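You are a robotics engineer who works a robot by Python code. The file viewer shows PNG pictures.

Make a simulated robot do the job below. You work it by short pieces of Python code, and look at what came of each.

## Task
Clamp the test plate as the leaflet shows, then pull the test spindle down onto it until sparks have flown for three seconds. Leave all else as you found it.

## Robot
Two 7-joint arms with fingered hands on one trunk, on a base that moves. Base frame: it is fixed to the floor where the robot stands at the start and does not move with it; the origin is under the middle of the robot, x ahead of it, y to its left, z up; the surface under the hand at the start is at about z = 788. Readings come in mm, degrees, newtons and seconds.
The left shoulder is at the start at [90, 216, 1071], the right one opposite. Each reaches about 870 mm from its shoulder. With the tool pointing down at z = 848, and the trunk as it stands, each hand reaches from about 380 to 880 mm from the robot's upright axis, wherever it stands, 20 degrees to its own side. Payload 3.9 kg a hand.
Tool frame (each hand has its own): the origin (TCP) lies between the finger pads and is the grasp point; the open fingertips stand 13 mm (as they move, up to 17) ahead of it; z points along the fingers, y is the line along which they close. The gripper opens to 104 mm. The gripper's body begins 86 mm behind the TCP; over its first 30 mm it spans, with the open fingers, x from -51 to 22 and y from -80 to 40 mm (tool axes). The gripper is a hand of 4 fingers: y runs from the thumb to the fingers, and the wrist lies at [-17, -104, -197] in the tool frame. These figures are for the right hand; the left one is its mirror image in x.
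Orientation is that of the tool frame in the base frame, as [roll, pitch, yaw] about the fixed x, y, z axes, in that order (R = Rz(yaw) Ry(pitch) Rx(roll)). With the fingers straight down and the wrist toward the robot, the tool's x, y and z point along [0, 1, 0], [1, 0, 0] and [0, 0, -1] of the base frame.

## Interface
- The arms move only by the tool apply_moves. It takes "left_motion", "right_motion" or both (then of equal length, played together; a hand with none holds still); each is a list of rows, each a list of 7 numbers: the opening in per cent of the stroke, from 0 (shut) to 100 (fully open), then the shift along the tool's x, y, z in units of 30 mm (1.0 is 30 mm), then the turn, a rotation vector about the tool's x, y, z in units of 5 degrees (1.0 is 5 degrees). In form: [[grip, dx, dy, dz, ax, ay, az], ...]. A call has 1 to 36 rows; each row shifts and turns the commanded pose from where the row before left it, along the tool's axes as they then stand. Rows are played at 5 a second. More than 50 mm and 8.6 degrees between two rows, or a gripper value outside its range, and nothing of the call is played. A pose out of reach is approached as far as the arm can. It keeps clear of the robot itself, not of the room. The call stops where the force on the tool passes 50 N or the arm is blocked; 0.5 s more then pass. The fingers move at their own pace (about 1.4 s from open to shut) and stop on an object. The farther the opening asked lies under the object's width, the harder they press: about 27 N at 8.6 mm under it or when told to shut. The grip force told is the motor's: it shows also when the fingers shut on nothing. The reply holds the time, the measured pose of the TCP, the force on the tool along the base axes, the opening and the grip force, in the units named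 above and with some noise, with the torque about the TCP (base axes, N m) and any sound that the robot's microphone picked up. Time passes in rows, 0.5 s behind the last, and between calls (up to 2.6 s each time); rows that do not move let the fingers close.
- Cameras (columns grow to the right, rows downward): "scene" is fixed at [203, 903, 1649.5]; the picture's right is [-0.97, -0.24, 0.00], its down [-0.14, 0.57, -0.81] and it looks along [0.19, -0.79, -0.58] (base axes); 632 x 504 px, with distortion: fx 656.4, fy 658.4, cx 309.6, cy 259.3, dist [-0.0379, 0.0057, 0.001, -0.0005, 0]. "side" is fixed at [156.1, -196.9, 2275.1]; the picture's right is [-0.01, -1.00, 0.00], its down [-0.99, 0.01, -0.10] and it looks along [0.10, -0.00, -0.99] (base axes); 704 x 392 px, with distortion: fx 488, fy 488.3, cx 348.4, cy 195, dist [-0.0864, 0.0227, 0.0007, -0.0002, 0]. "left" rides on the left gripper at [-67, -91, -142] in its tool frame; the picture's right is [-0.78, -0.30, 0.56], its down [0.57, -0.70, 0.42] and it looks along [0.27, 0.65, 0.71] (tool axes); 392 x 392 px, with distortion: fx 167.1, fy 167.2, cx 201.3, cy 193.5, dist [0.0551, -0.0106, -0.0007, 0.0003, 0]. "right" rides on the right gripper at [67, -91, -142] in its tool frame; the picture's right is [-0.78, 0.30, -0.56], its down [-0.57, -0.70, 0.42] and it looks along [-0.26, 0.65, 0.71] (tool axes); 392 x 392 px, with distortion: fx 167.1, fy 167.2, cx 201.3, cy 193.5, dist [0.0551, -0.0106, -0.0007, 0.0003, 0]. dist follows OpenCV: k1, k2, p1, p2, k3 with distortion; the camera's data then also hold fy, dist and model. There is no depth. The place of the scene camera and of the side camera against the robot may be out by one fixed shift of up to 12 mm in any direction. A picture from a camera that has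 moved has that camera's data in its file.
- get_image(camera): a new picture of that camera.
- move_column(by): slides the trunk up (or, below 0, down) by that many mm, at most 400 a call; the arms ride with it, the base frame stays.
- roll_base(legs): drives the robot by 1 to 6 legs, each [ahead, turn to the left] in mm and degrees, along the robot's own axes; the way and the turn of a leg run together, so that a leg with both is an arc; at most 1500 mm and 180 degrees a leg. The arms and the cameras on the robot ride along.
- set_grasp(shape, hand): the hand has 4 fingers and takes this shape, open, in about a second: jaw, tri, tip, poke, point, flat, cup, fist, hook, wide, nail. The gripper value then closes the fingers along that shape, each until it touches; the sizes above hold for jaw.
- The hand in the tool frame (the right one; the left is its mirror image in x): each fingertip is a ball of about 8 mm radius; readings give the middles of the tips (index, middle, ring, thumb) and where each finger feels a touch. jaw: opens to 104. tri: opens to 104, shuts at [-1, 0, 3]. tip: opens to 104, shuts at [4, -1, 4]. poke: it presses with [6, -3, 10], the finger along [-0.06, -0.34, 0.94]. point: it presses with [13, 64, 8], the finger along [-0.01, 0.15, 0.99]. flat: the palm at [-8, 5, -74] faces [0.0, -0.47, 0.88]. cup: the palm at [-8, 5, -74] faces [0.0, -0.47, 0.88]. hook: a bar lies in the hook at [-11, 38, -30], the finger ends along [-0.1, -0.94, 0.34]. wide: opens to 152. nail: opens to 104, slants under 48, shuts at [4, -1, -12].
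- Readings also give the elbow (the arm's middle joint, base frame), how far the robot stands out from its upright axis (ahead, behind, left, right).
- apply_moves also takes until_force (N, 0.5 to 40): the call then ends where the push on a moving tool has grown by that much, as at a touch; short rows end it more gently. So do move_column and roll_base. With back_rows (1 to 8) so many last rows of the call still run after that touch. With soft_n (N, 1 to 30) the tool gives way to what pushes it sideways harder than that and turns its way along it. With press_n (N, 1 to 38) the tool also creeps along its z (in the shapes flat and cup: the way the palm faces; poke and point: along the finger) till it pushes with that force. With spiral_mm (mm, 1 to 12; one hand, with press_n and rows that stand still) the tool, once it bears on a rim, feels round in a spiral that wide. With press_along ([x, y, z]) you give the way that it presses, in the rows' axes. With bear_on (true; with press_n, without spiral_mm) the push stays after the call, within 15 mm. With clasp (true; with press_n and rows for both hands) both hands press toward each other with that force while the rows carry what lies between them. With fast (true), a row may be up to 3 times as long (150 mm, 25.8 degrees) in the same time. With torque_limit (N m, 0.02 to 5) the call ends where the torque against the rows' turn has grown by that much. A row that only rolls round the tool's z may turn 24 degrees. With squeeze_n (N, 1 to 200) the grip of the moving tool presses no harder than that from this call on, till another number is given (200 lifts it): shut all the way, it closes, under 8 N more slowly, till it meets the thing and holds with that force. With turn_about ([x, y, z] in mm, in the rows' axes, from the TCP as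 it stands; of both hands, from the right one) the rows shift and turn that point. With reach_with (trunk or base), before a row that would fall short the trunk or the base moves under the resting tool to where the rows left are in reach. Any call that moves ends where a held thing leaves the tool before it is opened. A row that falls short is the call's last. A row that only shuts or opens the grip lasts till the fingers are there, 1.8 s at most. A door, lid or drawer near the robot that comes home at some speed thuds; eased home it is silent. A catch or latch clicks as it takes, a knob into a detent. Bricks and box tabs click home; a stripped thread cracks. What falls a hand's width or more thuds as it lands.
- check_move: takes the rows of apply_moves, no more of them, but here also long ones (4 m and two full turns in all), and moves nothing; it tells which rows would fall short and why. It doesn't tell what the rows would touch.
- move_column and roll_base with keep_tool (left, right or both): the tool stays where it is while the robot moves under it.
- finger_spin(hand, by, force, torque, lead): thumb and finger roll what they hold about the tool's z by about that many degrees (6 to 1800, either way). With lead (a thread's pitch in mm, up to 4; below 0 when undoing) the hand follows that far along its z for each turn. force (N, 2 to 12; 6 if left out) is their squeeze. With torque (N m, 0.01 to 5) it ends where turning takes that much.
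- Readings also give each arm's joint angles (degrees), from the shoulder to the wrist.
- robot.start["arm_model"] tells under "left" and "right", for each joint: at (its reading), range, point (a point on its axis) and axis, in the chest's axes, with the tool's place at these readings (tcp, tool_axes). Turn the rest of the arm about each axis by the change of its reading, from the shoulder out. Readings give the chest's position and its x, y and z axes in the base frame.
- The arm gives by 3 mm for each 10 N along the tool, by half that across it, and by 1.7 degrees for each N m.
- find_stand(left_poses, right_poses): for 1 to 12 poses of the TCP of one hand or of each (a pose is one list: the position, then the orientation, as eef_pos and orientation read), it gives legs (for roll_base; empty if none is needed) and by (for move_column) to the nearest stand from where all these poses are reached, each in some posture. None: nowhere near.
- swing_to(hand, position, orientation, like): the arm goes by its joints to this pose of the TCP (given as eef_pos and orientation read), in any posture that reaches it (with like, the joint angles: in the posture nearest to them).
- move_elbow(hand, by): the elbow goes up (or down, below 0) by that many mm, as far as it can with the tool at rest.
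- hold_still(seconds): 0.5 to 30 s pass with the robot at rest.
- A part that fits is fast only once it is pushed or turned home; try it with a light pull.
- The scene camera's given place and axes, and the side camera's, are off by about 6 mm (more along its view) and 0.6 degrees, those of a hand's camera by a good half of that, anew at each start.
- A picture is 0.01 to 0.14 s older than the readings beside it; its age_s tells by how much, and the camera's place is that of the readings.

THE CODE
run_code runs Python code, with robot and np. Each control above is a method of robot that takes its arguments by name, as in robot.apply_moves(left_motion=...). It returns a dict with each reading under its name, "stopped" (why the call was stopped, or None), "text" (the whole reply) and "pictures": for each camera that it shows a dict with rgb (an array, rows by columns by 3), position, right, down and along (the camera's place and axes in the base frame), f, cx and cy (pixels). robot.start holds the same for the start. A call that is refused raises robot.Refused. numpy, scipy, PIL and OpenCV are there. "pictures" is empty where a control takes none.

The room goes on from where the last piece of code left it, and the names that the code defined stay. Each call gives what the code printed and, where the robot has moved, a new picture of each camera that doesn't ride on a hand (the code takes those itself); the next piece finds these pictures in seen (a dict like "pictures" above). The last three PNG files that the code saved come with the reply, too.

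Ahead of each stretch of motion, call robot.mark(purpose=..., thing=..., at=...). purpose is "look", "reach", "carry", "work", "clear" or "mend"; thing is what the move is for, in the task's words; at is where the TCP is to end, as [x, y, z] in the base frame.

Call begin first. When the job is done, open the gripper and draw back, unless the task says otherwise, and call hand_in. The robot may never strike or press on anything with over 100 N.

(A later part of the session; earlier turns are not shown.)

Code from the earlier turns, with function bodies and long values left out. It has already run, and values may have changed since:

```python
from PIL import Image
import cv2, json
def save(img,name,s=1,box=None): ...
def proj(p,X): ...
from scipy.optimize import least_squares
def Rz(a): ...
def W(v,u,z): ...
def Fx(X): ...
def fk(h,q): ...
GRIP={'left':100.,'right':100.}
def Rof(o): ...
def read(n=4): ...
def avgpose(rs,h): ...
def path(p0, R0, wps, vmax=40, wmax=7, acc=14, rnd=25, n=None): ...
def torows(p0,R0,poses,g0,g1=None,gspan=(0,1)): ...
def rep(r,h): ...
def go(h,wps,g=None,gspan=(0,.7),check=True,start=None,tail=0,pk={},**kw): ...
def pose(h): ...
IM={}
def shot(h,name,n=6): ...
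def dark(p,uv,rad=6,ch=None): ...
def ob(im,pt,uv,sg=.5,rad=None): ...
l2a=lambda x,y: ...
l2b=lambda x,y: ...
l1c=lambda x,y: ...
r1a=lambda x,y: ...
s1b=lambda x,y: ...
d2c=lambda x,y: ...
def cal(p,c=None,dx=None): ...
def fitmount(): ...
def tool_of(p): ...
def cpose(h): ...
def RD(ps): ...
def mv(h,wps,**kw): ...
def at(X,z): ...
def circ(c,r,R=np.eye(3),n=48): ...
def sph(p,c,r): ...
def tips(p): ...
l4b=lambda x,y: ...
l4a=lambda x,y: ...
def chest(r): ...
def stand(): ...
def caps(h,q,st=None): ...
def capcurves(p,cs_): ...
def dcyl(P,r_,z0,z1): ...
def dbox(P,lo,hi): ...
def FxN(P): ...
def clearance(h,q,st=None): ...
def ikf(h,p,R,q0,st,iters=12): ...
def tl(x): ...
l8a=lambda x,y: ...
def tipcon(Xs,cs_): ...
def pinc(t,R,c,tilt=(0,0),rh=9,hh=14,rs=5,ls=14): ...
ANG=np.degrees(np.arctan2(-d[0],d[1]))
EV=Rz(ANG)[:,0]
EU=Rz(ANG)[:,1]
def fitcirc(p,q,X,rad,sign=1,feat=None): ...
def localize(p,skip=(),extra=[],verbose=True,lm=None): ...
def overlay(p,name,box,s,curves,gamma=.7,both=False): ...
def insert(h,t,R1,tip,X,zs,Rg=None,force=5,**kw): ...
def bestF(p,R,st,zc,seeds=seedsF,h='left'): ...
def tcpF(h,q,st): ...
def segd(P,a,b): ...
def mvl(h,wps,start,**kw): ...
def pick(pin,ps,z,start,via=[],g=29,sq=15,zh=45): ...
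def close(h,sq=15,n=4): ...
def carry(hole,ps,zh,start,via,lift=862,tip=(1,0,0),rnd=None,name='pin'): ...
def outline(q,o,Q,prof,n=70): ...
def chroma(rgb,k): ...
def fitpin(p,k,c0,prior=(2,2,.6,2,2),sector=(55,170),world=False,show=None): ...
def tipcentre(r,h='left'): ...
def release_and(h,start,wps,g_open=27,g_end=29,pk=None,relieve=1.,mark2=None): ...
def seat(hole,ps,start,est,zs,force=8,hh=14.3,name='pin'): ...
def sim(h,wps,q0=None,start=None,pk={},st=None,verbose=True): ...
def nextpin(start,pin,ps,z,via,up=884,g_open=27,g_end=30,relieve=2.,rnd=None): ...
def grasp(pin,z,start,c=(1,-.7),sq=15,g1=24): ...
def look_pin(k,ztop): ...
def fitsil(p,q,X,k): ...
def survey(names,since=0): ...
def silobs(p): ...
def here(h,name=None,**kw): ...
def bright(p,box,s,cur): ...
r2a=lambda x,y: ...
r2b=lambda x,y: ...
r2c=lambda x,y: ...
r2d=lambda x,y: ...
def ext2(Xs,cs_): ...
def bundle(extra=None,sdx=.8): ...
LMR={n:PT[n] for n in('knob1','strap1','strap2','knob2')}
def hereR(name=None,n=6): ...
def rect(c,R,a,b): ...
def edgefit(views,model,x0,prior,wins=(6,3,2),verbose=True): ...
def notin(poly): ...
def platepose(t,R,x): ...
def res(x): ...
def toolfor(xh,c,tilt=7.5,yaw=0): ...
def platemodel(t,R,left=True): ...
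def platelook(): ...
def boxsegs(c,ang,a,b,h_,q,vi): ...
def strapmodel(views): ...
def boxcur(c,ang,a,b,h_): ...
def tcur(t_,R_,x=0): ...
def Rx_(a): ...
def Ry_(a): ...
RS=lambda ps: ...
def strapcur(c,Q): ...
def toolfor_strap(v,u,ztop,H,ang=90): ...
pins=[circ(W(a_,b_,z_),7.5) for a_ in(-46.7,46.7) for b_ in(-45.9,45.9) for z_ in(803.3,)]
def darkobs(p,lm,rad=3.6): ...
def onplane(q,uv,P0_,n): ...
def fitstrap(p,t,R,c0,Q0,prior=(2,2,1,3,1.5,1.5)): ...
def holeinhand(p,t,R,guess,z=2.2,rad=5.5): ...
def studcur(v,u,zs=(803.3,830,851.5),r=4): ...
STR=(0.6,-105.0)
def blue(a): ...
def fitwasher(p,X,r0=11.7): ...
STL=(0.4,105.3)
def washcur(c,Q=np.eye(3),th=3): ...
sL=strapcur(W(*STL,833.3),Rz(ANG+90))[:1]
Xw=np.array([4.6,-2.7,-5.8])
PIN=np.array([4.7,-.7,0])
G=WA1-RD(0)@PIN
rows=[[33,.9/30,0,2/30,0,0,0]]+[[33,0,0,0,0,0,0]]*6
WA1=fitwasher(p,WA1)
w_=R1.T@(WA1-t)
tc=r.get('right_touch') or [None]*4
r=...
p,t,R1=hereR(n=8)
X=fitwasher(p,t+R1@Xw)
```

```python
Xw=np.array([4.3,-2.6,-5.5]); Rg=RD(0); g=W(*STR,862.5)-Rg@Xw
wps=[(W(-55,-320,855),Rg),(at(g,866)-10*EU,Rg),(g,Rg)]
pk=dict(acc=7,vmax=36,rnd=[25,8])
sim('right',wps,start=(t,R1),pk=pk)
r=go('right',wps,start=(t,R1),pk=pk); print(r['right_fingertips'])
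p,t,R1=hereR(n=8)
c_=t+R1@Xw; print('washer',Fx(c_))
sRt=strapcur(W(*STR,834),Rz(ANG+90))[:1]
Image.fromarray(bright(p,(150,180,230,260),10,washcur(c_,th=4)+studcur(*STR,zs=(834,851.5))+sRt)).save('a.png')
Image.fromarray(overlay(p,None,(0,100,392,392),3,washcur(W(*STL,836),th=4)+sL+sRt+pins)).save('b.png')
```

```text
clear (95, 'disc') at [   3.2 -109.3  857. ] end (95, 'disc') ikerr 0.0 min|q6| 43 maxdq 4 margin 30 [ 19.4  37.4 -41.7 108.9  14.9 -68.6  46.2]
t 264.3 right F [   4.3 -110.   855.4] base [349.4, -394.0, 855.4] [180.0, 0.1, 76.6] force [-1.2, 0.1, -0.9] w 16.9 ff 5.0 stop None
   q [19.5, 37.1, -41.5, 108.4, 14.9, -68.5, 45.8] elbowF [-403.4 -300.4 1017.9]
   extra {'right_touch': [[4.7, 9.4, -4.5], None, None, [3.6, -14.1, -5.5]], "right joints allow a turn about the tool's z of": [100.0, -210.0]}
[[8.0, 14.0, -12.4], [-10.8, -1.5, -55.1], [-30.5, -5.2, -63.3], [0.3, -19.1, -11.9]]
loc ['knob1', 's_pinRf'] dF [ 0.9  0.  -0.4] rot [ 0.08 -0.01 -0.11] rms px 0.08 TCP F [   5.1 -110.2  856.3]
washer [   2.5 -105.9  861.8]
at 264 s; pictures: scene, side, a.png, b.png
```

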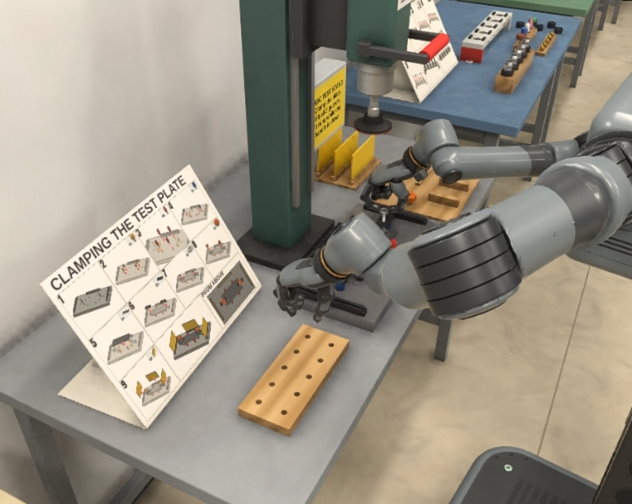

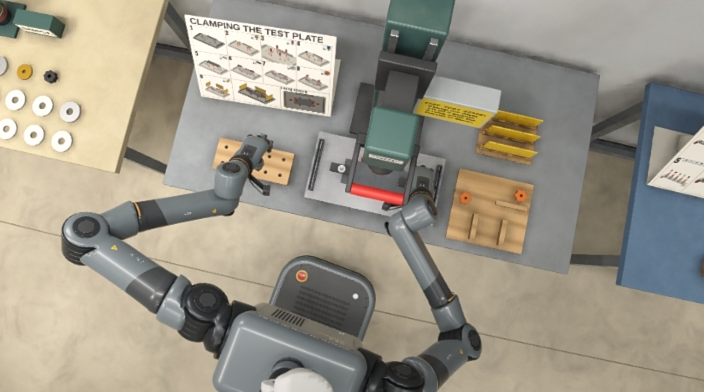

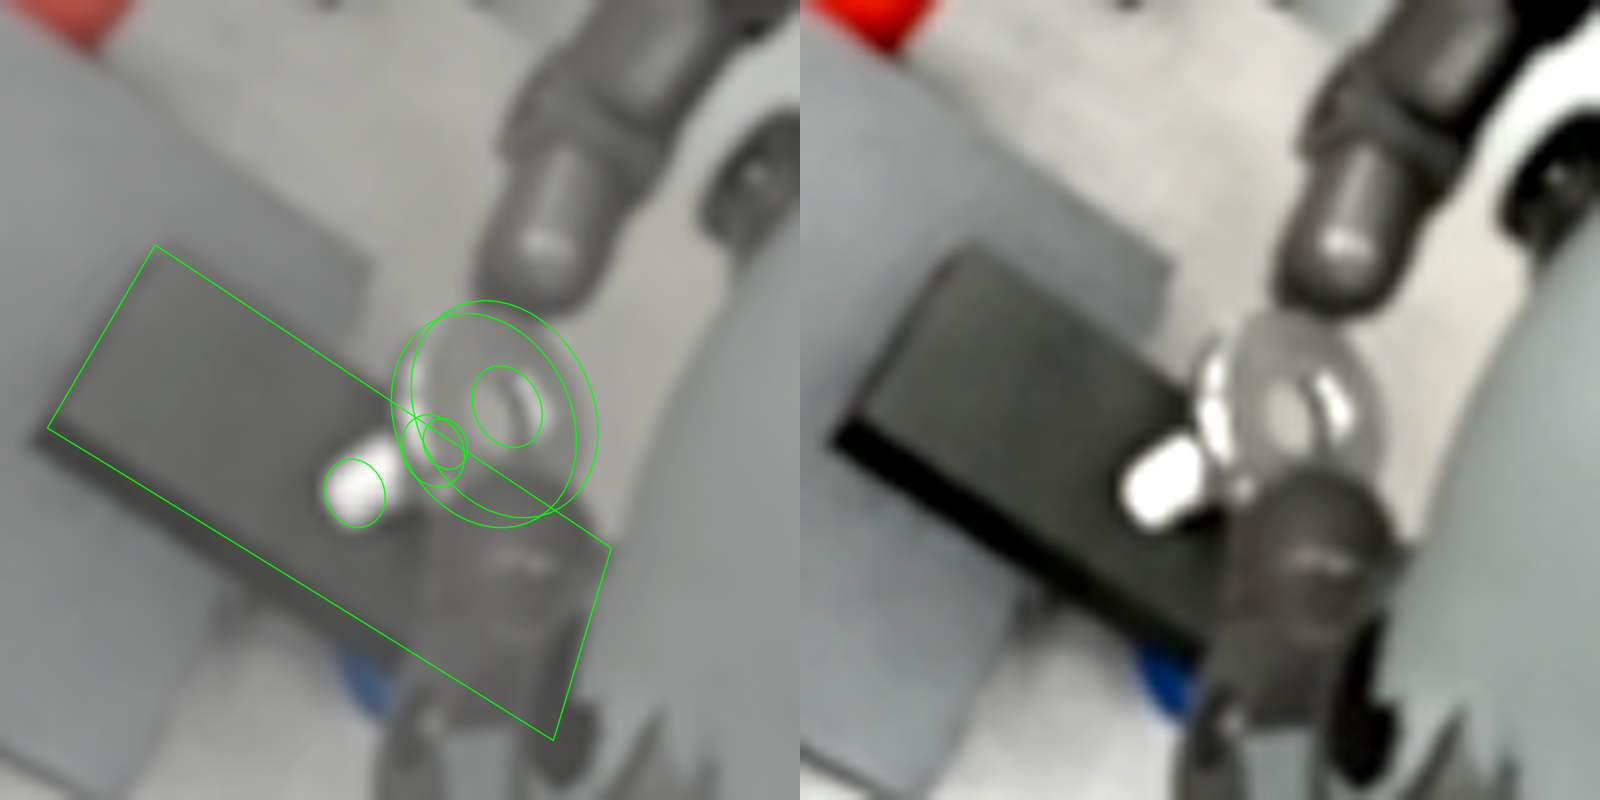

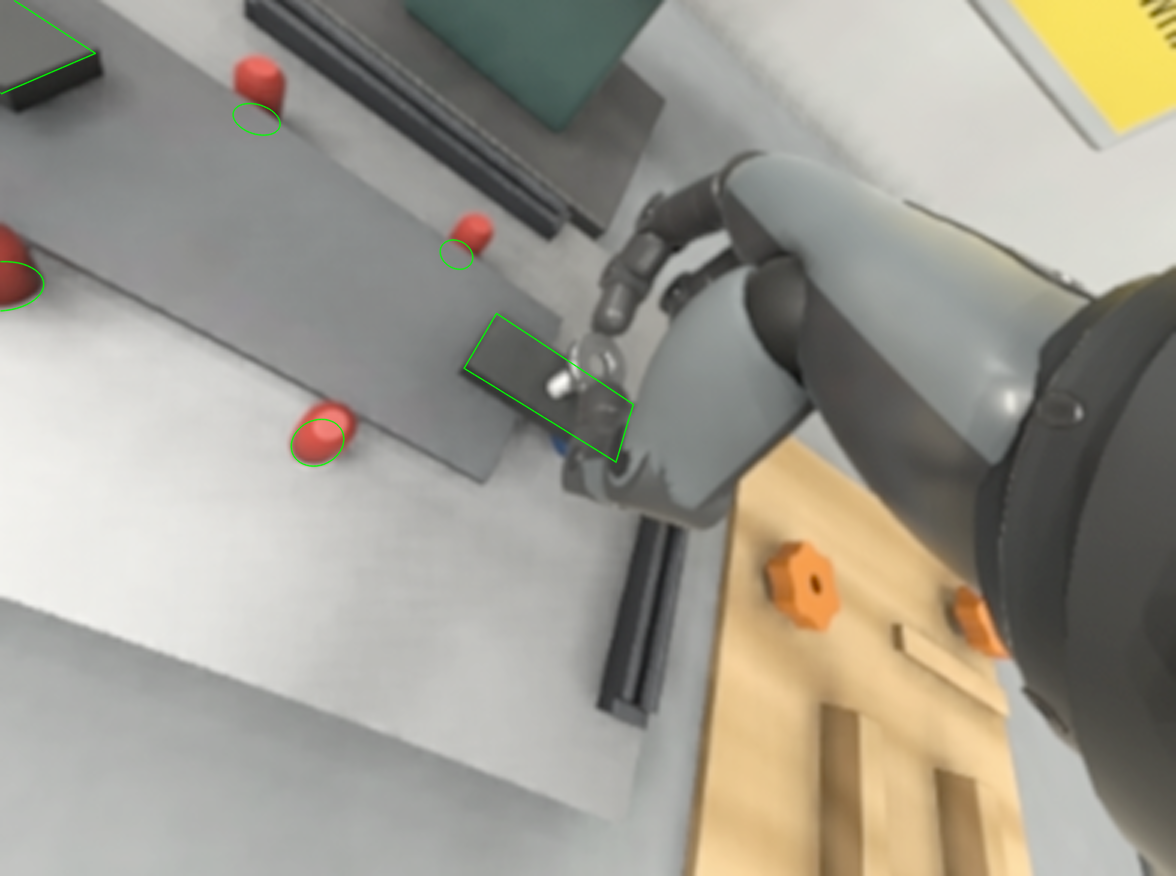

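```python
g=W(*STR,858)-Rg@Xw
r=robot.apply_moves(right_motion=torows(t,R1,[(at(g,g[2]+2),Rg),(g,Rg)],0)); rep(r,'right')
p,t,R1=hereR(n=8); c_=t+R1@Xw; print('washer',Fx(c_))
Image.fromarray(bright(p,(175,195,225,245),14,washcur(c_,th=4)+studcur(*STR,zs=(834,851.5))+sRt)).save('a.png')
err=Fx(c_)[:2]-STR
if np.abs(err).max()<1.5:
    g=t-.7*(err[0]*EV+err[1]*EU); dzt=t[2]-c_[2]
    rows=torows(t,R1,[(at(g,z+dzt),R1) for z in (856.2,855,853.5,852,850,847.5,845,842.5,840,838,836.5,835,834)],0)
    r=robot.apply_moves(right_motion=rows,until_force=2.8); rep(r,'right'); print(r['right_fingertips'])
    p,t,R1=hereR(n=8); c_=t+R1@Xw; print('washer',Fx(c_))
    Image.fromarray(bright(p,(175,195,225,245),14,washcur(c_,th=4)+studcur(*STR,zs=(834,851.5))+sRt)).save('b.png')
```

```text
t 265.0 right F [   2.4 -109.1  852. ] base [347.8, -392.7, 852.0] [180.0, 0.1, 76.6] force [0.0, 0.5, 0.1] w 16.9 ff 4.6 stop None
   q [19.0, 37.0, -41.7, 108.3, 14.3, -68.0, 45.9] elbowF [-405.6 -296.5 1017.1]
   extra {'right_touch': [[4.9, 8.9, -5.4], None, None, [3.9, -13.7, -5.0]], "right joints allow a turn about the tool's z of": [100.0, -220.0]}
loc ['knob1', 's_pinRf'] dF [ 0.3  0.8 -0.3] rot [ 0.06 -0.01 -0.08] rms px 0.05 TCP F [   3.3 -109.4  851.4]
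washer [   0.7 -105.1  856.9]
t 266.1 right F [   1.9 -108.8  851.8] base [347.4, -392.3, 851.8] [180.0, 0.1, 76.6] force [0.4, -0.5, -0.1] w 16.9 ff 4.9 stop stopped in row 3 (right hand): the force on the tool changed by as much as was asked; the commanded pose now lies on the row's line, as far along as the tool got
   q [19.0, 36.9, -41.7, 108.3, 14.3, -68.0, 45.9] elbowF [-405.6 -296.5 1017.1]
   extra {'right_touch': [[4.7, 9.0, -6.5], None, None, [4.0, -14.0, -4.9]], "right joints allow a turn about the tool's z of": [100.0, -220.0], 'stopped in row 3 (right hand)': "the force on the tool changed by as much as was asked; the commanded pose now lies on the row's line, as far along as the tool got"}
[[8.0, 14.0, -12.4], [-10.8, -1.5, -55.1], [-30.5, -5.2, -63.3], [0.3, -19.1, -11.9]]
loc ['knob1', 's_pinRf'] dF [ 0.3  0.8 -0.3] rot [ 0.05 -0.01 -0.07] rms px 0.05 TCP F [   2.9 -109.   851.1]
washer [   0.3 -104.7  856.6]
at 266 s; pictures: scene, side, a.png, b.png
```

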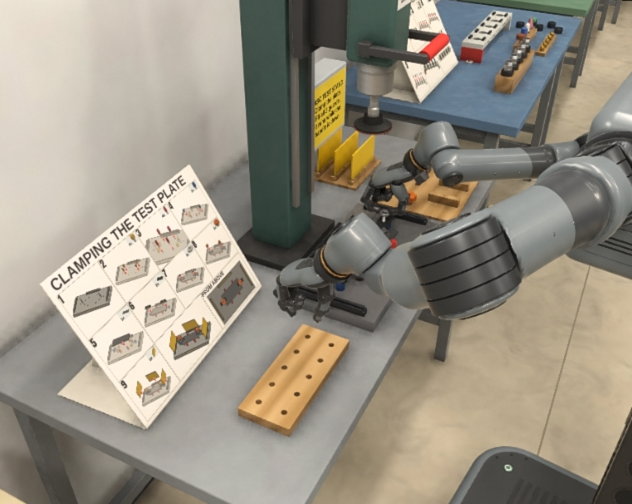

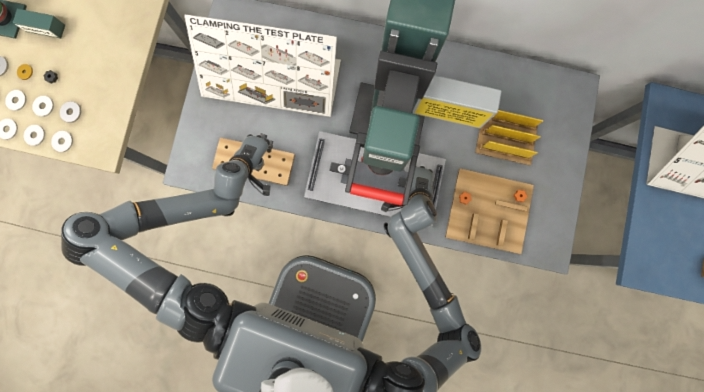

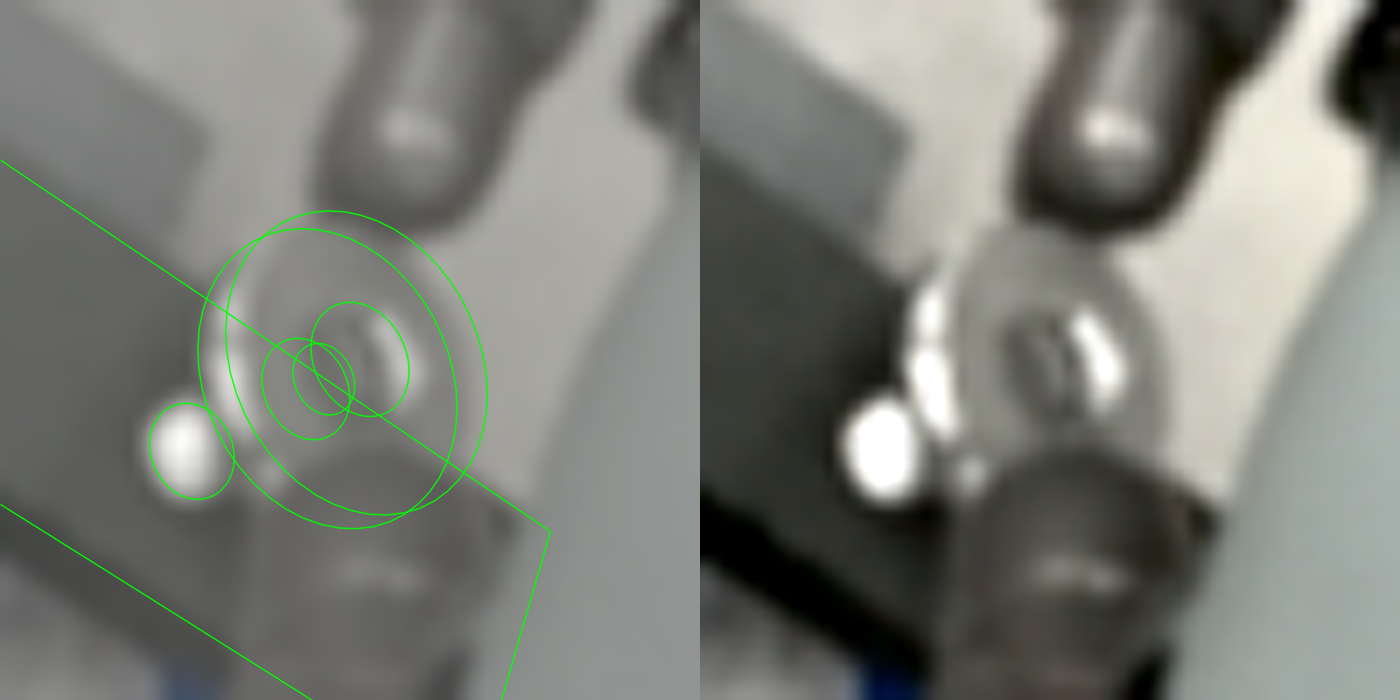

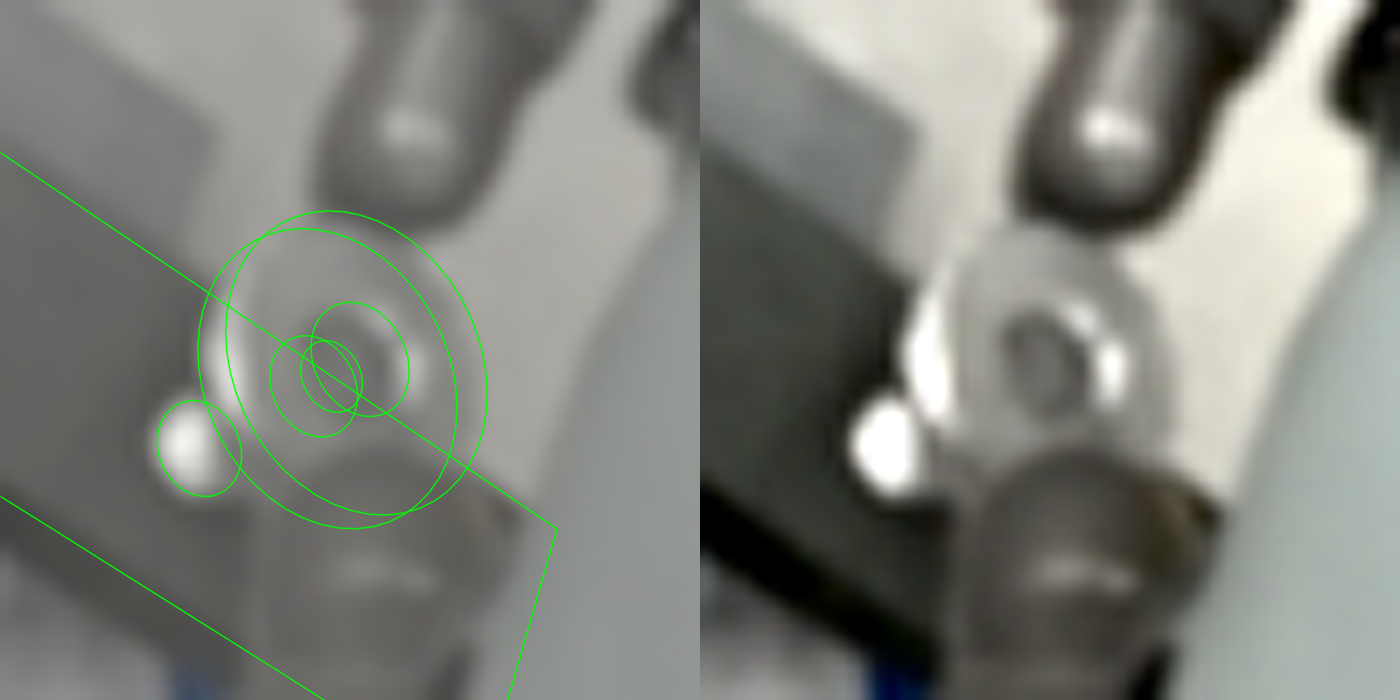

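```python
g=t+EV*.3
rows=torows(t,R1,[(g-[0,0,z],R1) for z in (.7,1.4,2.1,2.8,3.6,4.6,6,8)],0)
r=robot.apply_moves(right_motion=rows,until_force=3.8); rep(r,'right'); print(r['right_fingertips'],r['right_wrist_torque'])
p,t,R1=hereR(n=8); c_=t+R1@Xw; print('washer',Fx(c_))
Image.fromarray(bright(p,(175,195,225,245),14,washcur(c_,th=4)+studcur(*STR,zs=(834,851.5))+sRt)).save('b.png')
```

```text
t 267.9 right F [   1.6 -109.3  845.6] base [347.0, -392.7, 845.6] [180.0, 0.1, 76.6] force [-0.1, -0.3, -0.4] w 16.9 ff 4.7 stop None
   q [18.6, 36.6, -42.1, 107.4, 13.6, -67.0, 46.0] elbowF [-406.7 -297.2 1015.1]
   extra {'right_touch': [[5.3, 10.0, -4.8], None, None, [4.9, -13.4, -5.5]], "right joints allow a turn about the tool's z of": [100.0, -210.0]}
[[8.9, 14.5, -10.5], [-10.8, -1.5, -55.1], [-30.5, -5.2, -63.3], [0.2, -18.1, -14.1]] [-0.03, -0.01, 0.01]
loc ['knob1', 's_pinRf'] dF [ 0.3 -0.7 -0.3] rot [ 0.07 -0.   -0.09] rms px 0.07 TCP F [   2.4 -108.7  844.1]
washer [  -0.2 -104.4  849.6]
at 268 s; pictures: scene, side, b.png
```

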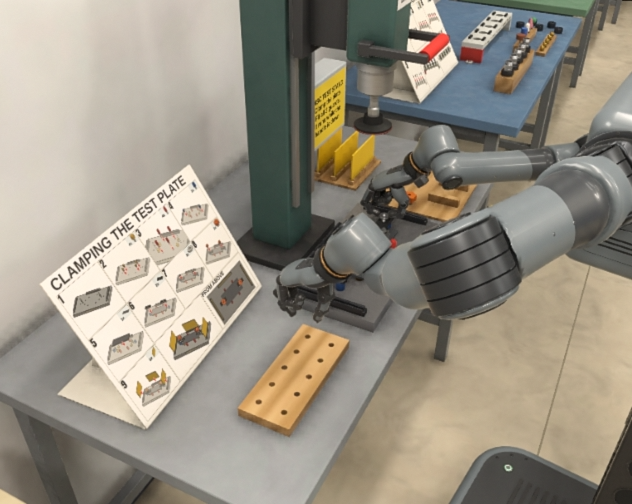

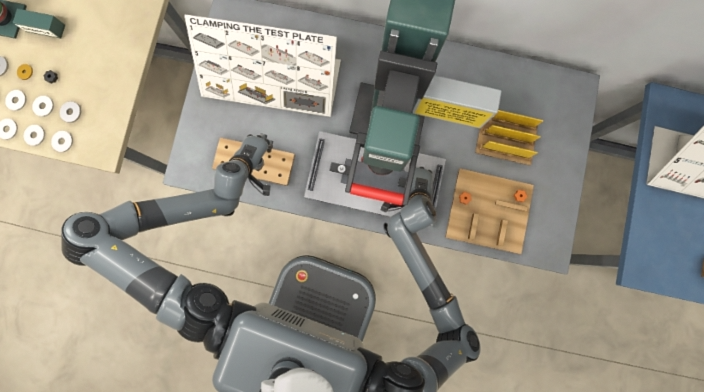

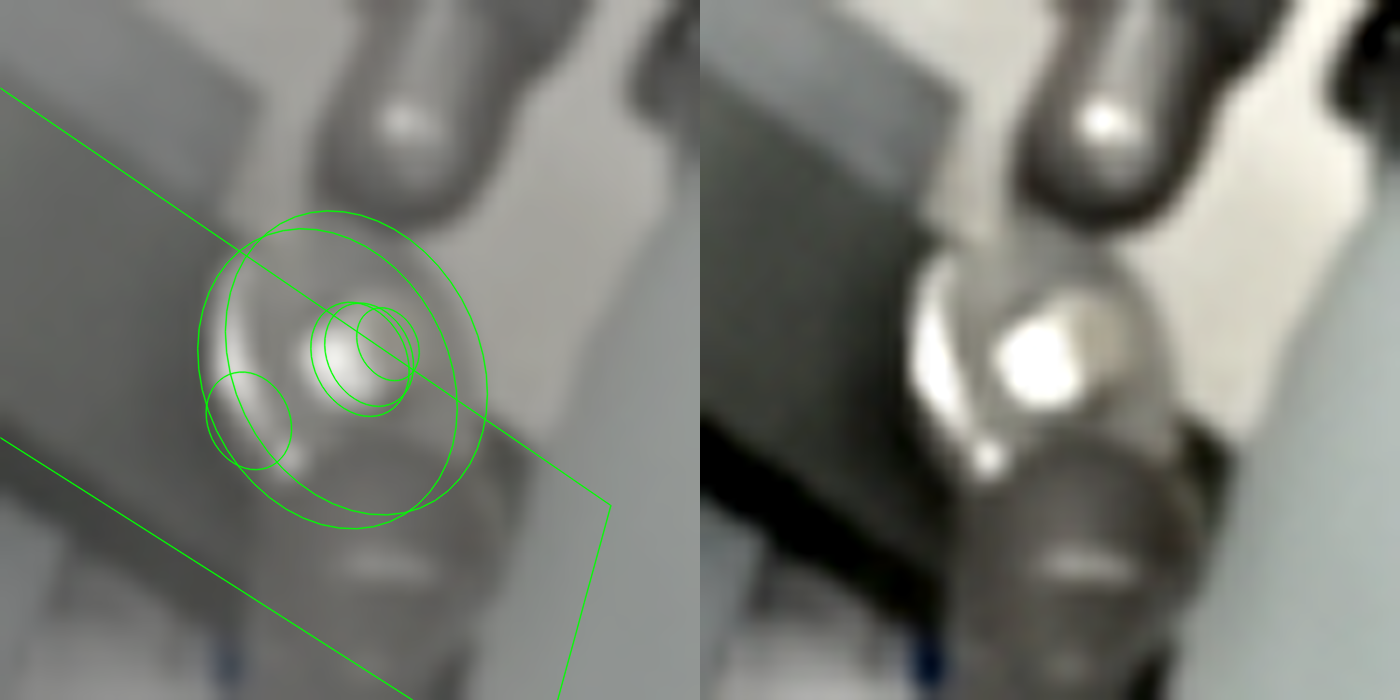

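```python
g=t+EV*.7-EU*.3
rows=torows(t,R1,[(g-[0,0,z],R1) for z in (1.5,3.5,5.5,7.5,9.5,11,12.3,13.3)],0)
r=robot.apply_moves(right_motion=rows,until_force=3.5); rep(r,'right'); print(r['right_fingertips'],r['right_wrist_torque'])
p,t,R1=hereR(n=8); c_=t+R1@Xw; print('washer',Fx(c_))
Image.fromarray(bright(p,(175,195,225,245),14,washcur(c_,th=4)+studcur(*STR,zs=(834,851.5))+sRt)).save('b.png')
# knob close-ups from earlier views
out=[]
for k,v in IM.items():
    if v.get('h')=='right' and 'loc' in v:
        q=v['loc'][0]
        for nm in('knob1','knob2'):
            X=LMR[nm]; d=X-q['position']; uv=proj(q,X-[0,0,10])[0]
            if d@q['along']>40 and uv.min()>25 and uv.max()<366: out.append((np.degrees(np.arctan2(-d[2],np.hypot(d[0],d[1]))),k,nm,uv,np.linalg.norm(d)))
print([(round(o[0]),o[1],o[2],round(o[4]),o[3].round()) for o in sorted(out,key=lambda o:o[0])[:14]])
```

```text
t 270.0 right F [   0.9 -109.4  834.8] base [346.3, -392.7, 834.8] [180.0, 0.1, 76.6] force [0.2, 0.7, 0.4] w 17.0 ff 4.7 stop stopped in row 8 (right hand): the force on the tool changed by as much as was asked; the commanded pose now lies on the row's line, as far along as the tool got
   q [18.1, 36.1, -42.6, 106.0, 12.8, -65.5, 46.1] elbowF [-406.9 -291.  1011.8]
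   extra {'right_touch': [[4.0, 10.0, -5.7], None, None, [4.5, -13.4, -6.2]], "right joints allow a turn about the tool's z of": [100.0, -210.0], 'stopped in row 8 (right hand)': "the force on the tool changed by as much as was asked; the commanded pose now lies on the row's line, as far along as the tool got"}
[[9.1, 14.9, -12.7], [-10.8, -1.5, -55.1], [-30.5, -5.2, -63.3], [0.2, -18.1, -14.1]] [0.0, -0.03, -0.03]
loc ['knob1', 's_pinRf'] dF [ 0.6 -0.1 -0.2] rot [ 0.03 -0.01 -0.  ] rms px 0.02 TCP F [   2.5 -109.   832.6]
washer [  -0.1 -104.7  838.1]
[(20, 'x75', 'knob1', 491, array([360., 348.])), (20, 'x93', 'knob1', 486, array([361., 348.])), (21, 'x92', 'knob1', 490, array([355., 346.])), (21, 'x83', 'knob2', 463, array([338., 307.])), (21, 'x107', 'knob2', 458, array([340., 306.])), (22, 'x91', 'knob1', 493, array([348., 345.])), (22, 'x82', 'knob2', 467, array([333., 307.])), (23, 'x106', 'knob2', 462, array([334., 306.])), (23, 'x90', 'knob1', 493, array([348., 346.])), (23, 'x74', 'knob1', 503, array([339., 343.])), (23, 'x105', 'knob2', 465, array([329., 305.])), (23, 'x104', 'knob2', 464, array([329., 305.])), (24, 'x73', 'knob1', 504, array([336., 342.])), (24, 'x70', 'knob1', 504, array([336., 342.]))]
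at 270 s; pictures: scene, side, b.png
```

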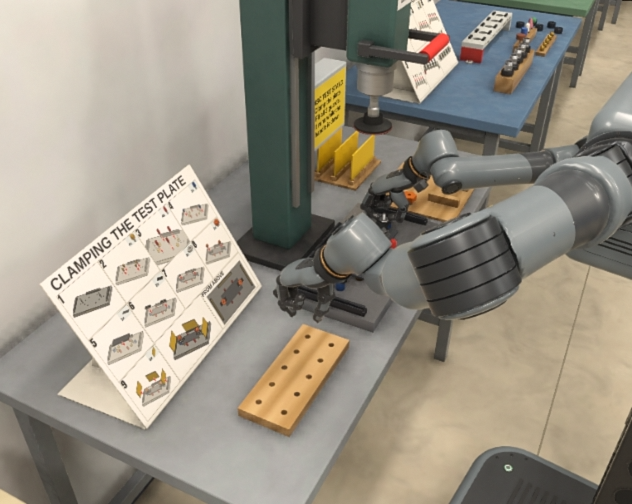

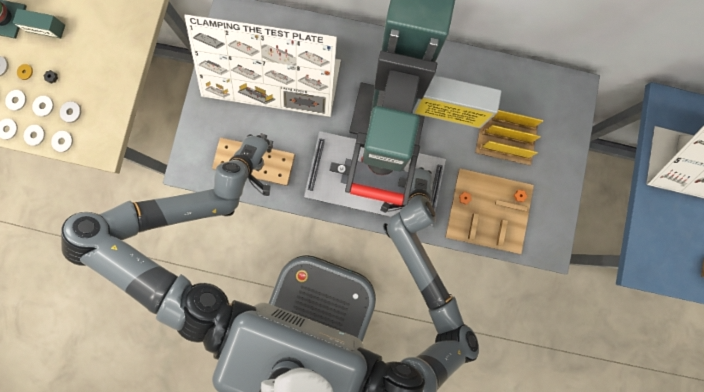

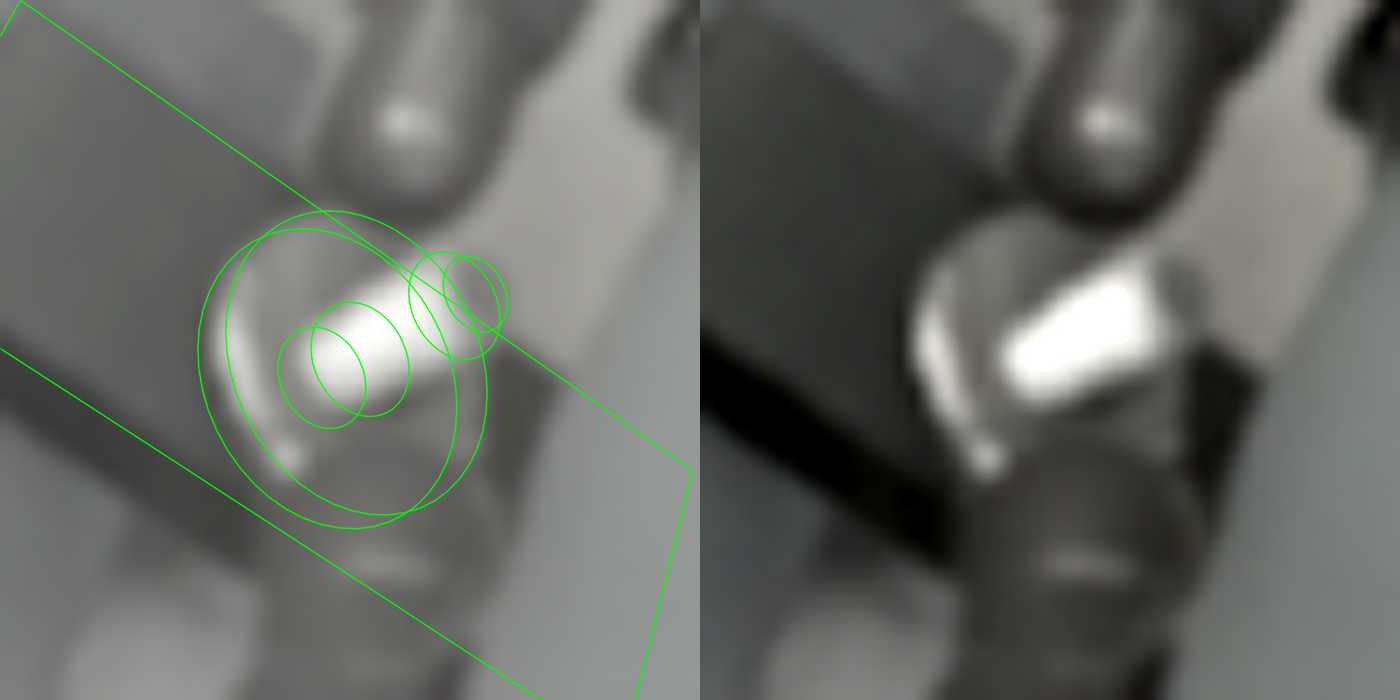

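```python
out=[]
for k,v in IM.items():
    if v.get('h')=='right' and 'loc' in v:
        q=v['loc'][0]
        for nm in('knob1','knob2'):
            X=LMR[nm]; d=X-q['position']; uv=proj(q,X-[0,0,10])[0]
            if d@q['along']>40 and uv.min()>25 and uv.max()<366:
                c=v['rgb'][int(uv[1]),int(uv[0])].astype(int)
                if c[0]-c[2]>80 and c[0]-c[1]>50: out.append((np.degrees(np.arctan2(-d[2],np.hypot(d[0],d[1]))),k,nm,uv,np.linalg.norm(d)))
print([(round(o[0]),o[1],o[2],round(o[4])) for o in sorted(out,key=lambda o:o[0])])
def star(c,a0,r1=19.5,r0=15.3,n=72):
    a=np.linspace(0,2*np.pi,n+1); rr=r0+(r1-r0)*(.5+.5*np.cos(6*(a-np.radians(a0))))**1.3
    return np.array([c+Rz(ANG)@[r_*np.cos(x),r_*np.sin(x),0] for r_,x in zip(rr,a)])
sel=[o for o in sorted(out,key=lambda o:o[0]) if o[4]<260]
pick_=[sel[0],sel[len(sel)//6],sel[len(sel)//3],sel[-1]]
ims=[]
for o in pick_:
    c0=o[3].astype(int); X=LMR[o[2]]; print(o[:3])
    ims.append(bright(IM[o[1]],(c0[0]-25,c0[1]-25,c0[0]+25,c0[1]+25),7,[star(X,0),star(X-[0,0,12],0),circ(at(X,787.5),8)]))
Image.fromarray(np.vstack([np.hstack(ims[:2]),np.hstack(ims[2:])])).save('a.png')
lp=IM['lq2']; save(lp,'b.png',12,(150,20,230,90))
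```

```text
[(22, 'x91', 'knob1', 493), (23, 'x90', 'knob1', 493), (23, 'x74', 'knob1', 503), (23, 'x105', 'knob2', 465), (23, 'x104', 'knob2', 464), (24, 'x73', 'knob1', 504), (24, 'x70', 'knob1', 504), (24, 'x103', 'knob2', 465), (25, 'x81', 'knob2', 475), (25, 'x80', 'knob2', 478), (27, 'x87', 'knob2', 254), (27, 'x88', 'knob2', 255), (29, 'x86', 'knob2', 260), (29, 'x67', 'knob2', 264), (30, 'x68', 'knob2', 263), (30, 'x87', 'knob1', 231), (30, 'x88', 'knob1', 231), (31, 'x78', 'knob2', 249), (31, 'x56', 'knob1', 399), (32, 'x77', 'knob2', 251), (32, 'x86', 'knob1', 236), (33, 'x69', 'knob2', 270), (33, 'x83', 'knob1', 310), (33, 'x107', 'knob1', 304), (33, 'x89', 'knob2', 271), (34, 'x82', 'knob1', 315), (35, 'x106', 'knob1', 311), (35, 'x66', 'knob2', 277), (36, 'x101', 'knob1', 199), (36, 'x100', 'knob1', 199), (36, 'x105', 'knob1', 315), (36, 'x104', 'knob1', 314), (36, 'x85', 'knob1', 246), (36, 'x79', 'knob2', 263), (37, 'x89', 'knob1', 249), (37, 'x96', 'knob1', 214), (37, 'x103', 'knob1', 316), (37, 'x81', 'knob1', 328), (37, 'x76', 'knob2', 263), (38, 'x99', 'knob1', 203), (38, 'x80', 'knob1', 332), (38, 'x84', 'knob2', 291), (38, 'x97', 'knob1', 213), (39, 'r1', 'knob2', 511), (39, 'x95', 'knob1', 223), (40, 'x54', 'knob1', 226), (40, 'x53', 'knob1', 228), (42, 'x84', 'knob1', 269), (42, 'r1', 'knob1', 477), (43, 'x102', 'knob1', 218), (44, 'x94', 'knob1', 249), (46, 'r0', 'knob2', 443), (47, 'x98', 'knob1', 228), (52, 'r2', 'knob1', 279), (63, 'x78', 'knob1', 146), (63, 'x77', 'knob1', 148), (64, 'x67', 'knob1', 144), (65, 'x68', 'knob1', 143), (66, 'r0', 'knob1', 348), (67, 'x79', 'knob1', 169), (68, 'x69', 'knob1', 158), (69, 'x76', 'knob1', 171), (70, 'x66', 'knob1', 170)]
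(np.float64(27.038797517404873), 'x87', 'knob2')
(np.float64(30.121777729892866), 'x88', 'knob1')
(np.float64(35.7090963325601), 'x100', 'knob1')
(np.float64(69.59792251888753), 'x66', 'knob1')
at 270 s; pictures: a.png, b.png
```

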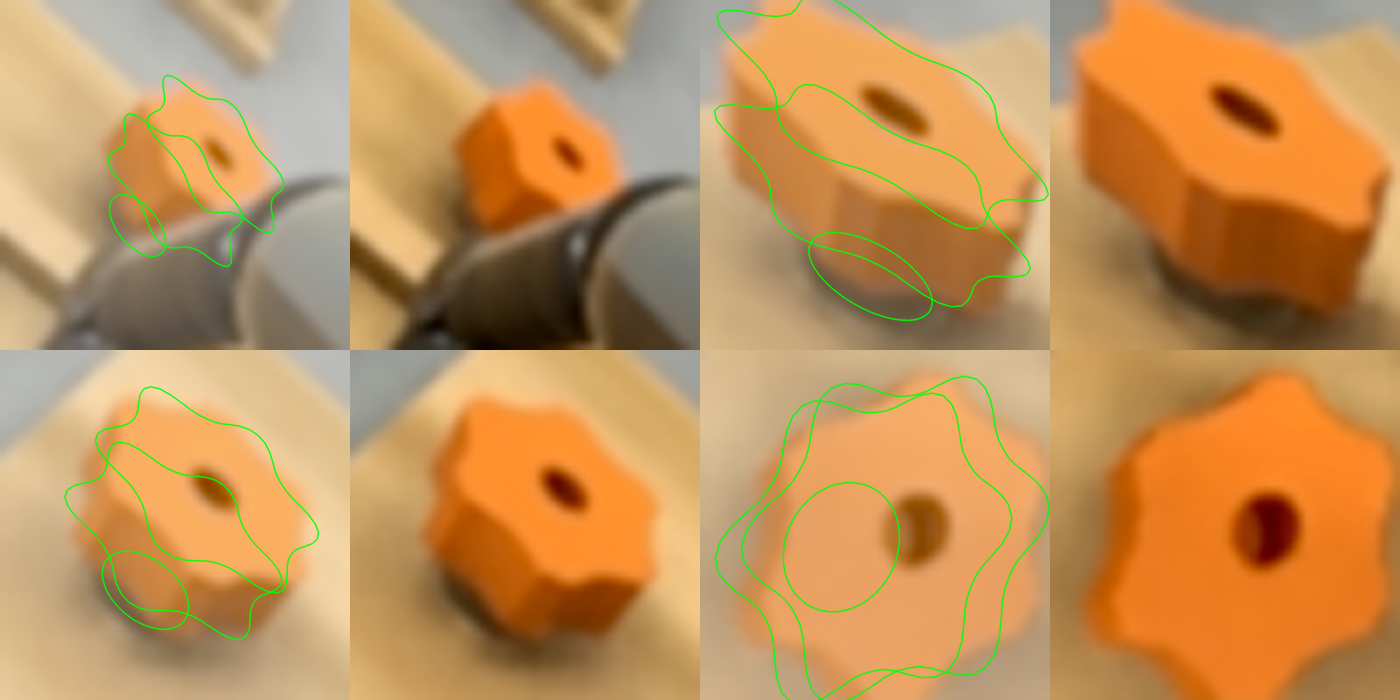

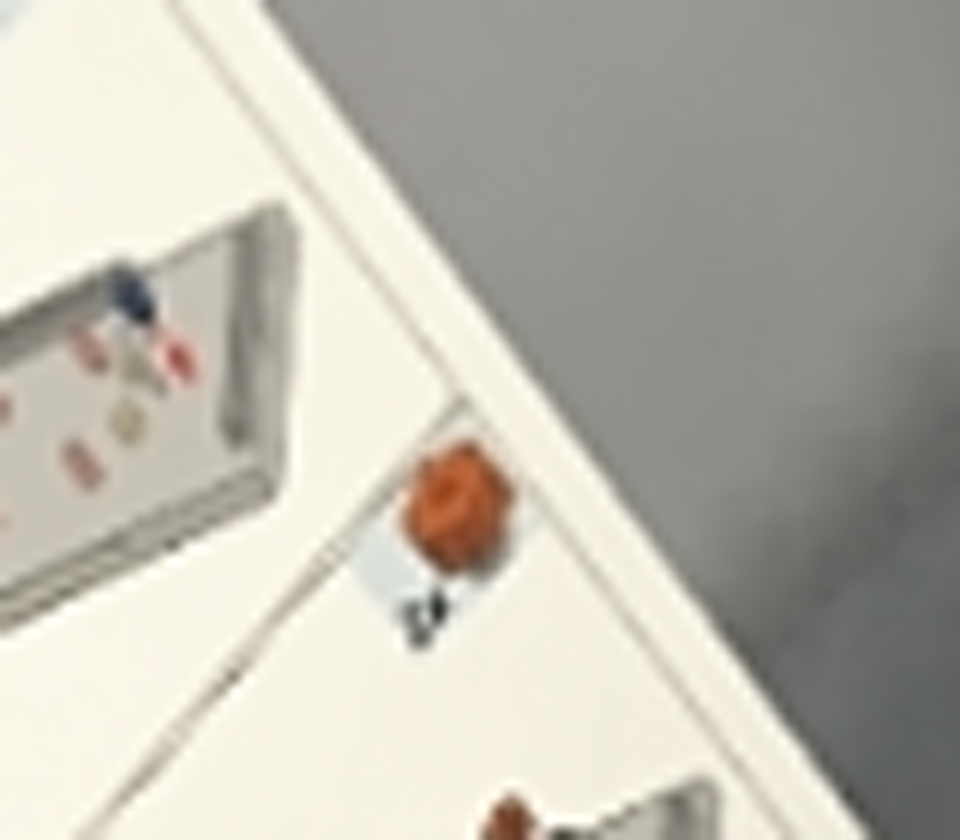

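```python
def topview(p,c,s=8,half=26,q=None):
    q=q or p['loc'][0]; g=np.linspace(half,-half,2*half*s); V,U=np.meshgrid(g,g,indexing='ij')
    P_=c+V[...,None]*EV+U[...,None]*EU; uv=proj(q,P_.reshape(-1,3)).reshape(len(g),len(g),2).astype(np.float32)
    return cv2.remap(p['rgb'],uv[...,0],uv[...,1],cv2.INTER_CUBIC)
def fitstar(p,c,mask=None,q=None,verbose=True):
    q=q or p['loc'][0]; a=np.radians(np.arange(0,360,4)); rs=np.arange(7,24,.1); im=p['rgb'].astype(np.float32)
    P_=c+(rs[None,:,None]*(np.cos(a)[:,None,None]*EV+np.sin(a)[:,None,None]*EU)); uv=proj(q,P_.reshape(-1,3)).reshape(len(a),len(rs),2).astype(np.float32)
    S=cv2.remap(im,uv[...,0],uv[...,1],cv2.INTER_CUBIC); ref=np.median(S[:,20:45].reshape(-1,3),0)
    d=np.linalg.norm(S-np.median(S[:,30:55],1)[:,None],axis=2); e=[]
    for i in range(len(a)):
        if np.linalg.norm(np.median(S[i,30:55],0)-ref)>25: e.append(np.nan); continue
        dd=d[i,55:]; j=np.argmax(dd>14); m=dd[j:j+22].max(); e.append(rs[55+np.argmax(dd>max(12,.5*m))])
    e=np.array(e); ok=np.isfinite(e)&(e>13)&(e<22)
    A=np.c_[np.ones(len(a)),np.cos(a),np.sin(a),np.cos(6*a),np.sin(6*a)][ok]
    s=least_squares(lambda x:A@x-e[ok],[17,0,0,0,0],loss='cauchy',f_scale=.4); x=s.x; ph=np.degrees(np.arctan2(x[4],x[3]))/6
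    if verbose: print('star r %.1f amp %.1f lobe at %.1f off'%(x[0],np.hypot(x[3],x[4]),ph),x[1:3].round(2),'n',ok.sum())
    return ph
ims=[]
for k,nm in (('r0','knob2'),('x76','knob2'),('x79','knob2'),('x66','knob2'),('x66','knob1'),('x79','knob1'),('x98','knob1'),('x102','knob1')):
    ph=fitstar(IM[k],LMR[nm]); ims.append(topview(IM[k],LMR[nm],7))
Image.fromarray(np.vstack([np.hstack(ims[:4]),np.hstack(ims[4:])])).save('a.png')
```

```text
star r 15.8 amp 1.0 lobe at -25.4 off [-0.5  0.4] n 90
star r 15.4 amp 0.9 lobe at -23.5 off [0.2 1.4] n 90
star r 15.6 amp 0.9 lobe at -24.2 off [0.1 1.5] n 90
star r 16.1 amp 1.1 lobe at -26.5 off [-0.9  1.2] n 90
star r 17.1 amp 1.5 lobe at 22.0 off [-0.1 -1.2] n 90
star r 17.2 amp 1.6 lobe at 21.9 off [0.3 0.3] n 90
star r 16.4 amp 1.4 lobe at 21.6 off [-0.7  0.2] n 90
star r 16.6 amp 1.4 lobe at 21.3 off [-0.7  0.1] n 90
at 270 s; pictures: a.png
```

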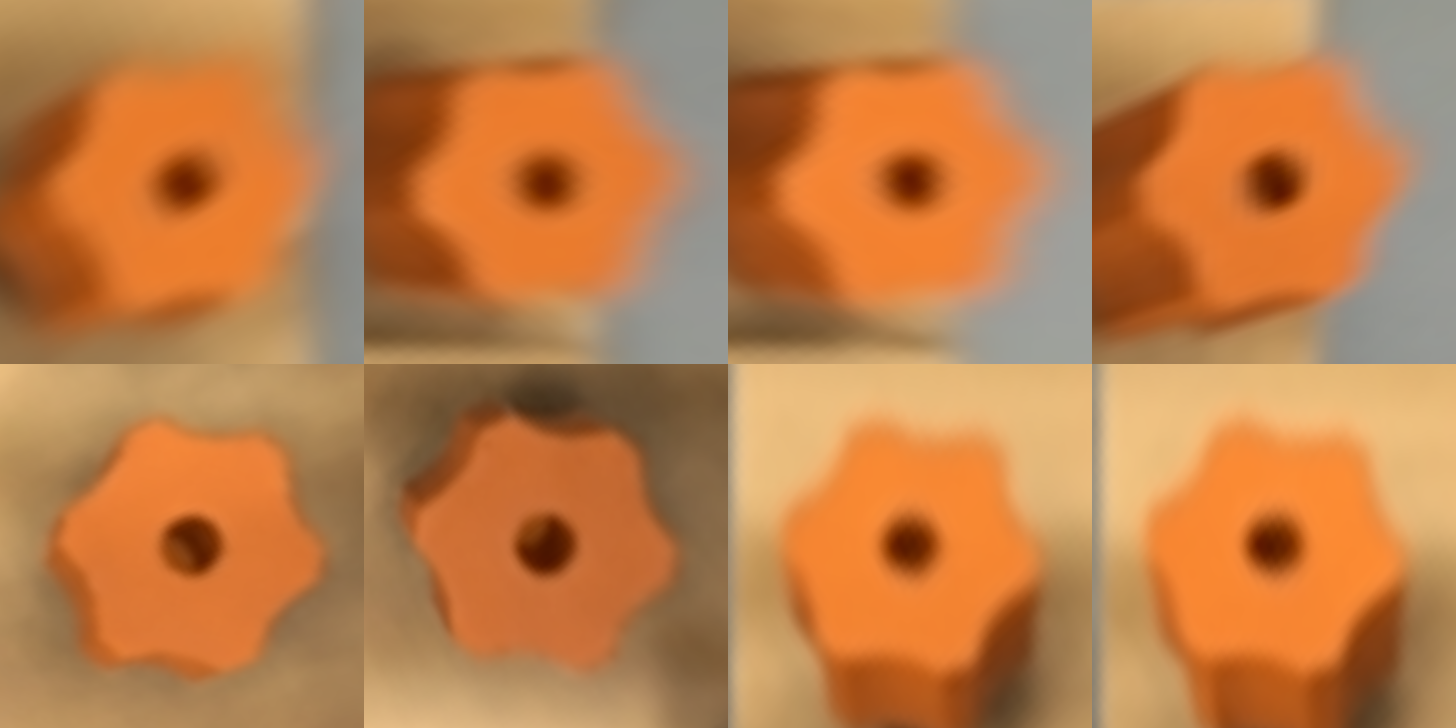

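```python
PK=np.array([4.5,-.3,3.2])   # pinch centre of the shape tip
K2=W(43.9,-446.7,812.4); Rk=RD(-6.3)
gk=K2-[0,0,5.8]-Rk@PK
robot.mark(purpose='reach',thing='first star knob',at=list(map(float,gk)))
t1=t-[0,0,1.0]
rows=torows(t,R1,[(t1,R1)],0)+[[32,0,0,0,0,0,0]]*3
wps=[(at(t,872),R1),(W(25,-300,872),RD(-3)),(at(gk,858)+10*EU,Rk),(at(gk,846),Rk)]
pk=dict(acc=8,rnd=[10,45,12])
sim('right',wps,start=(t1,R1),pk=pk)
ps_=path(t1,R1,wps,**pk); print([list(map(int,Fx(a[0]).round())) for a in ps_[:7]])
rows+=torows(t1,R1,ps_,32); print(len(rows))
r=robot.apply_moves(right_motion=rows); GRIP['right']=32; rep(r,'right')
r=robot.set_grasp(shape='tip',hand='right'); GRIP['right']=100; rep(r,'right'); print(r['right_fingertips'])
p,t,R1=hereR(n=8)
ph=fitstar(p,K2)
Image.fromarray(bright(p,(130,160,250,280),7,[star(K2,-25),circ(K2,4.2)])).save('a.png'); save(p,'b.png',2.5)
```

```text
clear (91, 'disc') at [   2.7 -110.5  868.1] end (215, 'sign') ikerr 0.0 min|q6| 47 maxdq 6 margin 34 [ 24.9  54.3 -25.2  72.7  55.2 -46.7   7.3]
[[3, -109, 836], [3, -109, 849], [3, -110, 868], [6, -136, 872], [10, -171, 872], [14, -208, 872], [19, -246, 872]]
19
t 275.1 right F [  45.4 -450.9  847.2] base [309.8, -735.1, 847.2] [179.8, 0.1, 70.7] force [0.2, -0.4, -0.7] w 33.3 ff 0.1 stop None
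   q [24.7, 53.6, -24.0, 72.7, 54.9, -47.3, 6.2] elbowF [-397.2 -360.7 1090. ]
   extra {"right joints allow a turn about the tool's z of": [110.0, -40.0]}
t 276.0 right F [  45.3 -450.9  846.9] base [309.7, -735.1, 846.9] [179.8, 0.2, 70.7] force [-0.7, -0.4, 0.2] w 93.8 ff 0.0 stop None
   q [24.7, 53.6, -24.0, 72.7, 54.9, -47.2, 6.2] elbowF [-397.2 -360.7 1090. ]
[[12.3, 51.8, 5.3], [-10.9, -3.4, -45.9], [-30.4, -6.1, -53.9], [0.7, -58.2, 1.8]]
loc ['knob2'] dF [ 0.9 -0.   0.2] rot [-0.   -0.01 -0.  ] rms px 0.03 TCP F [  44.9 -451.2  845.7]
star r 16.7 amp 1.5 lobe at -24.8 off [-0.5  0.4] n 90
at 276 s; pictures: scene, side, a.png, b.png
```

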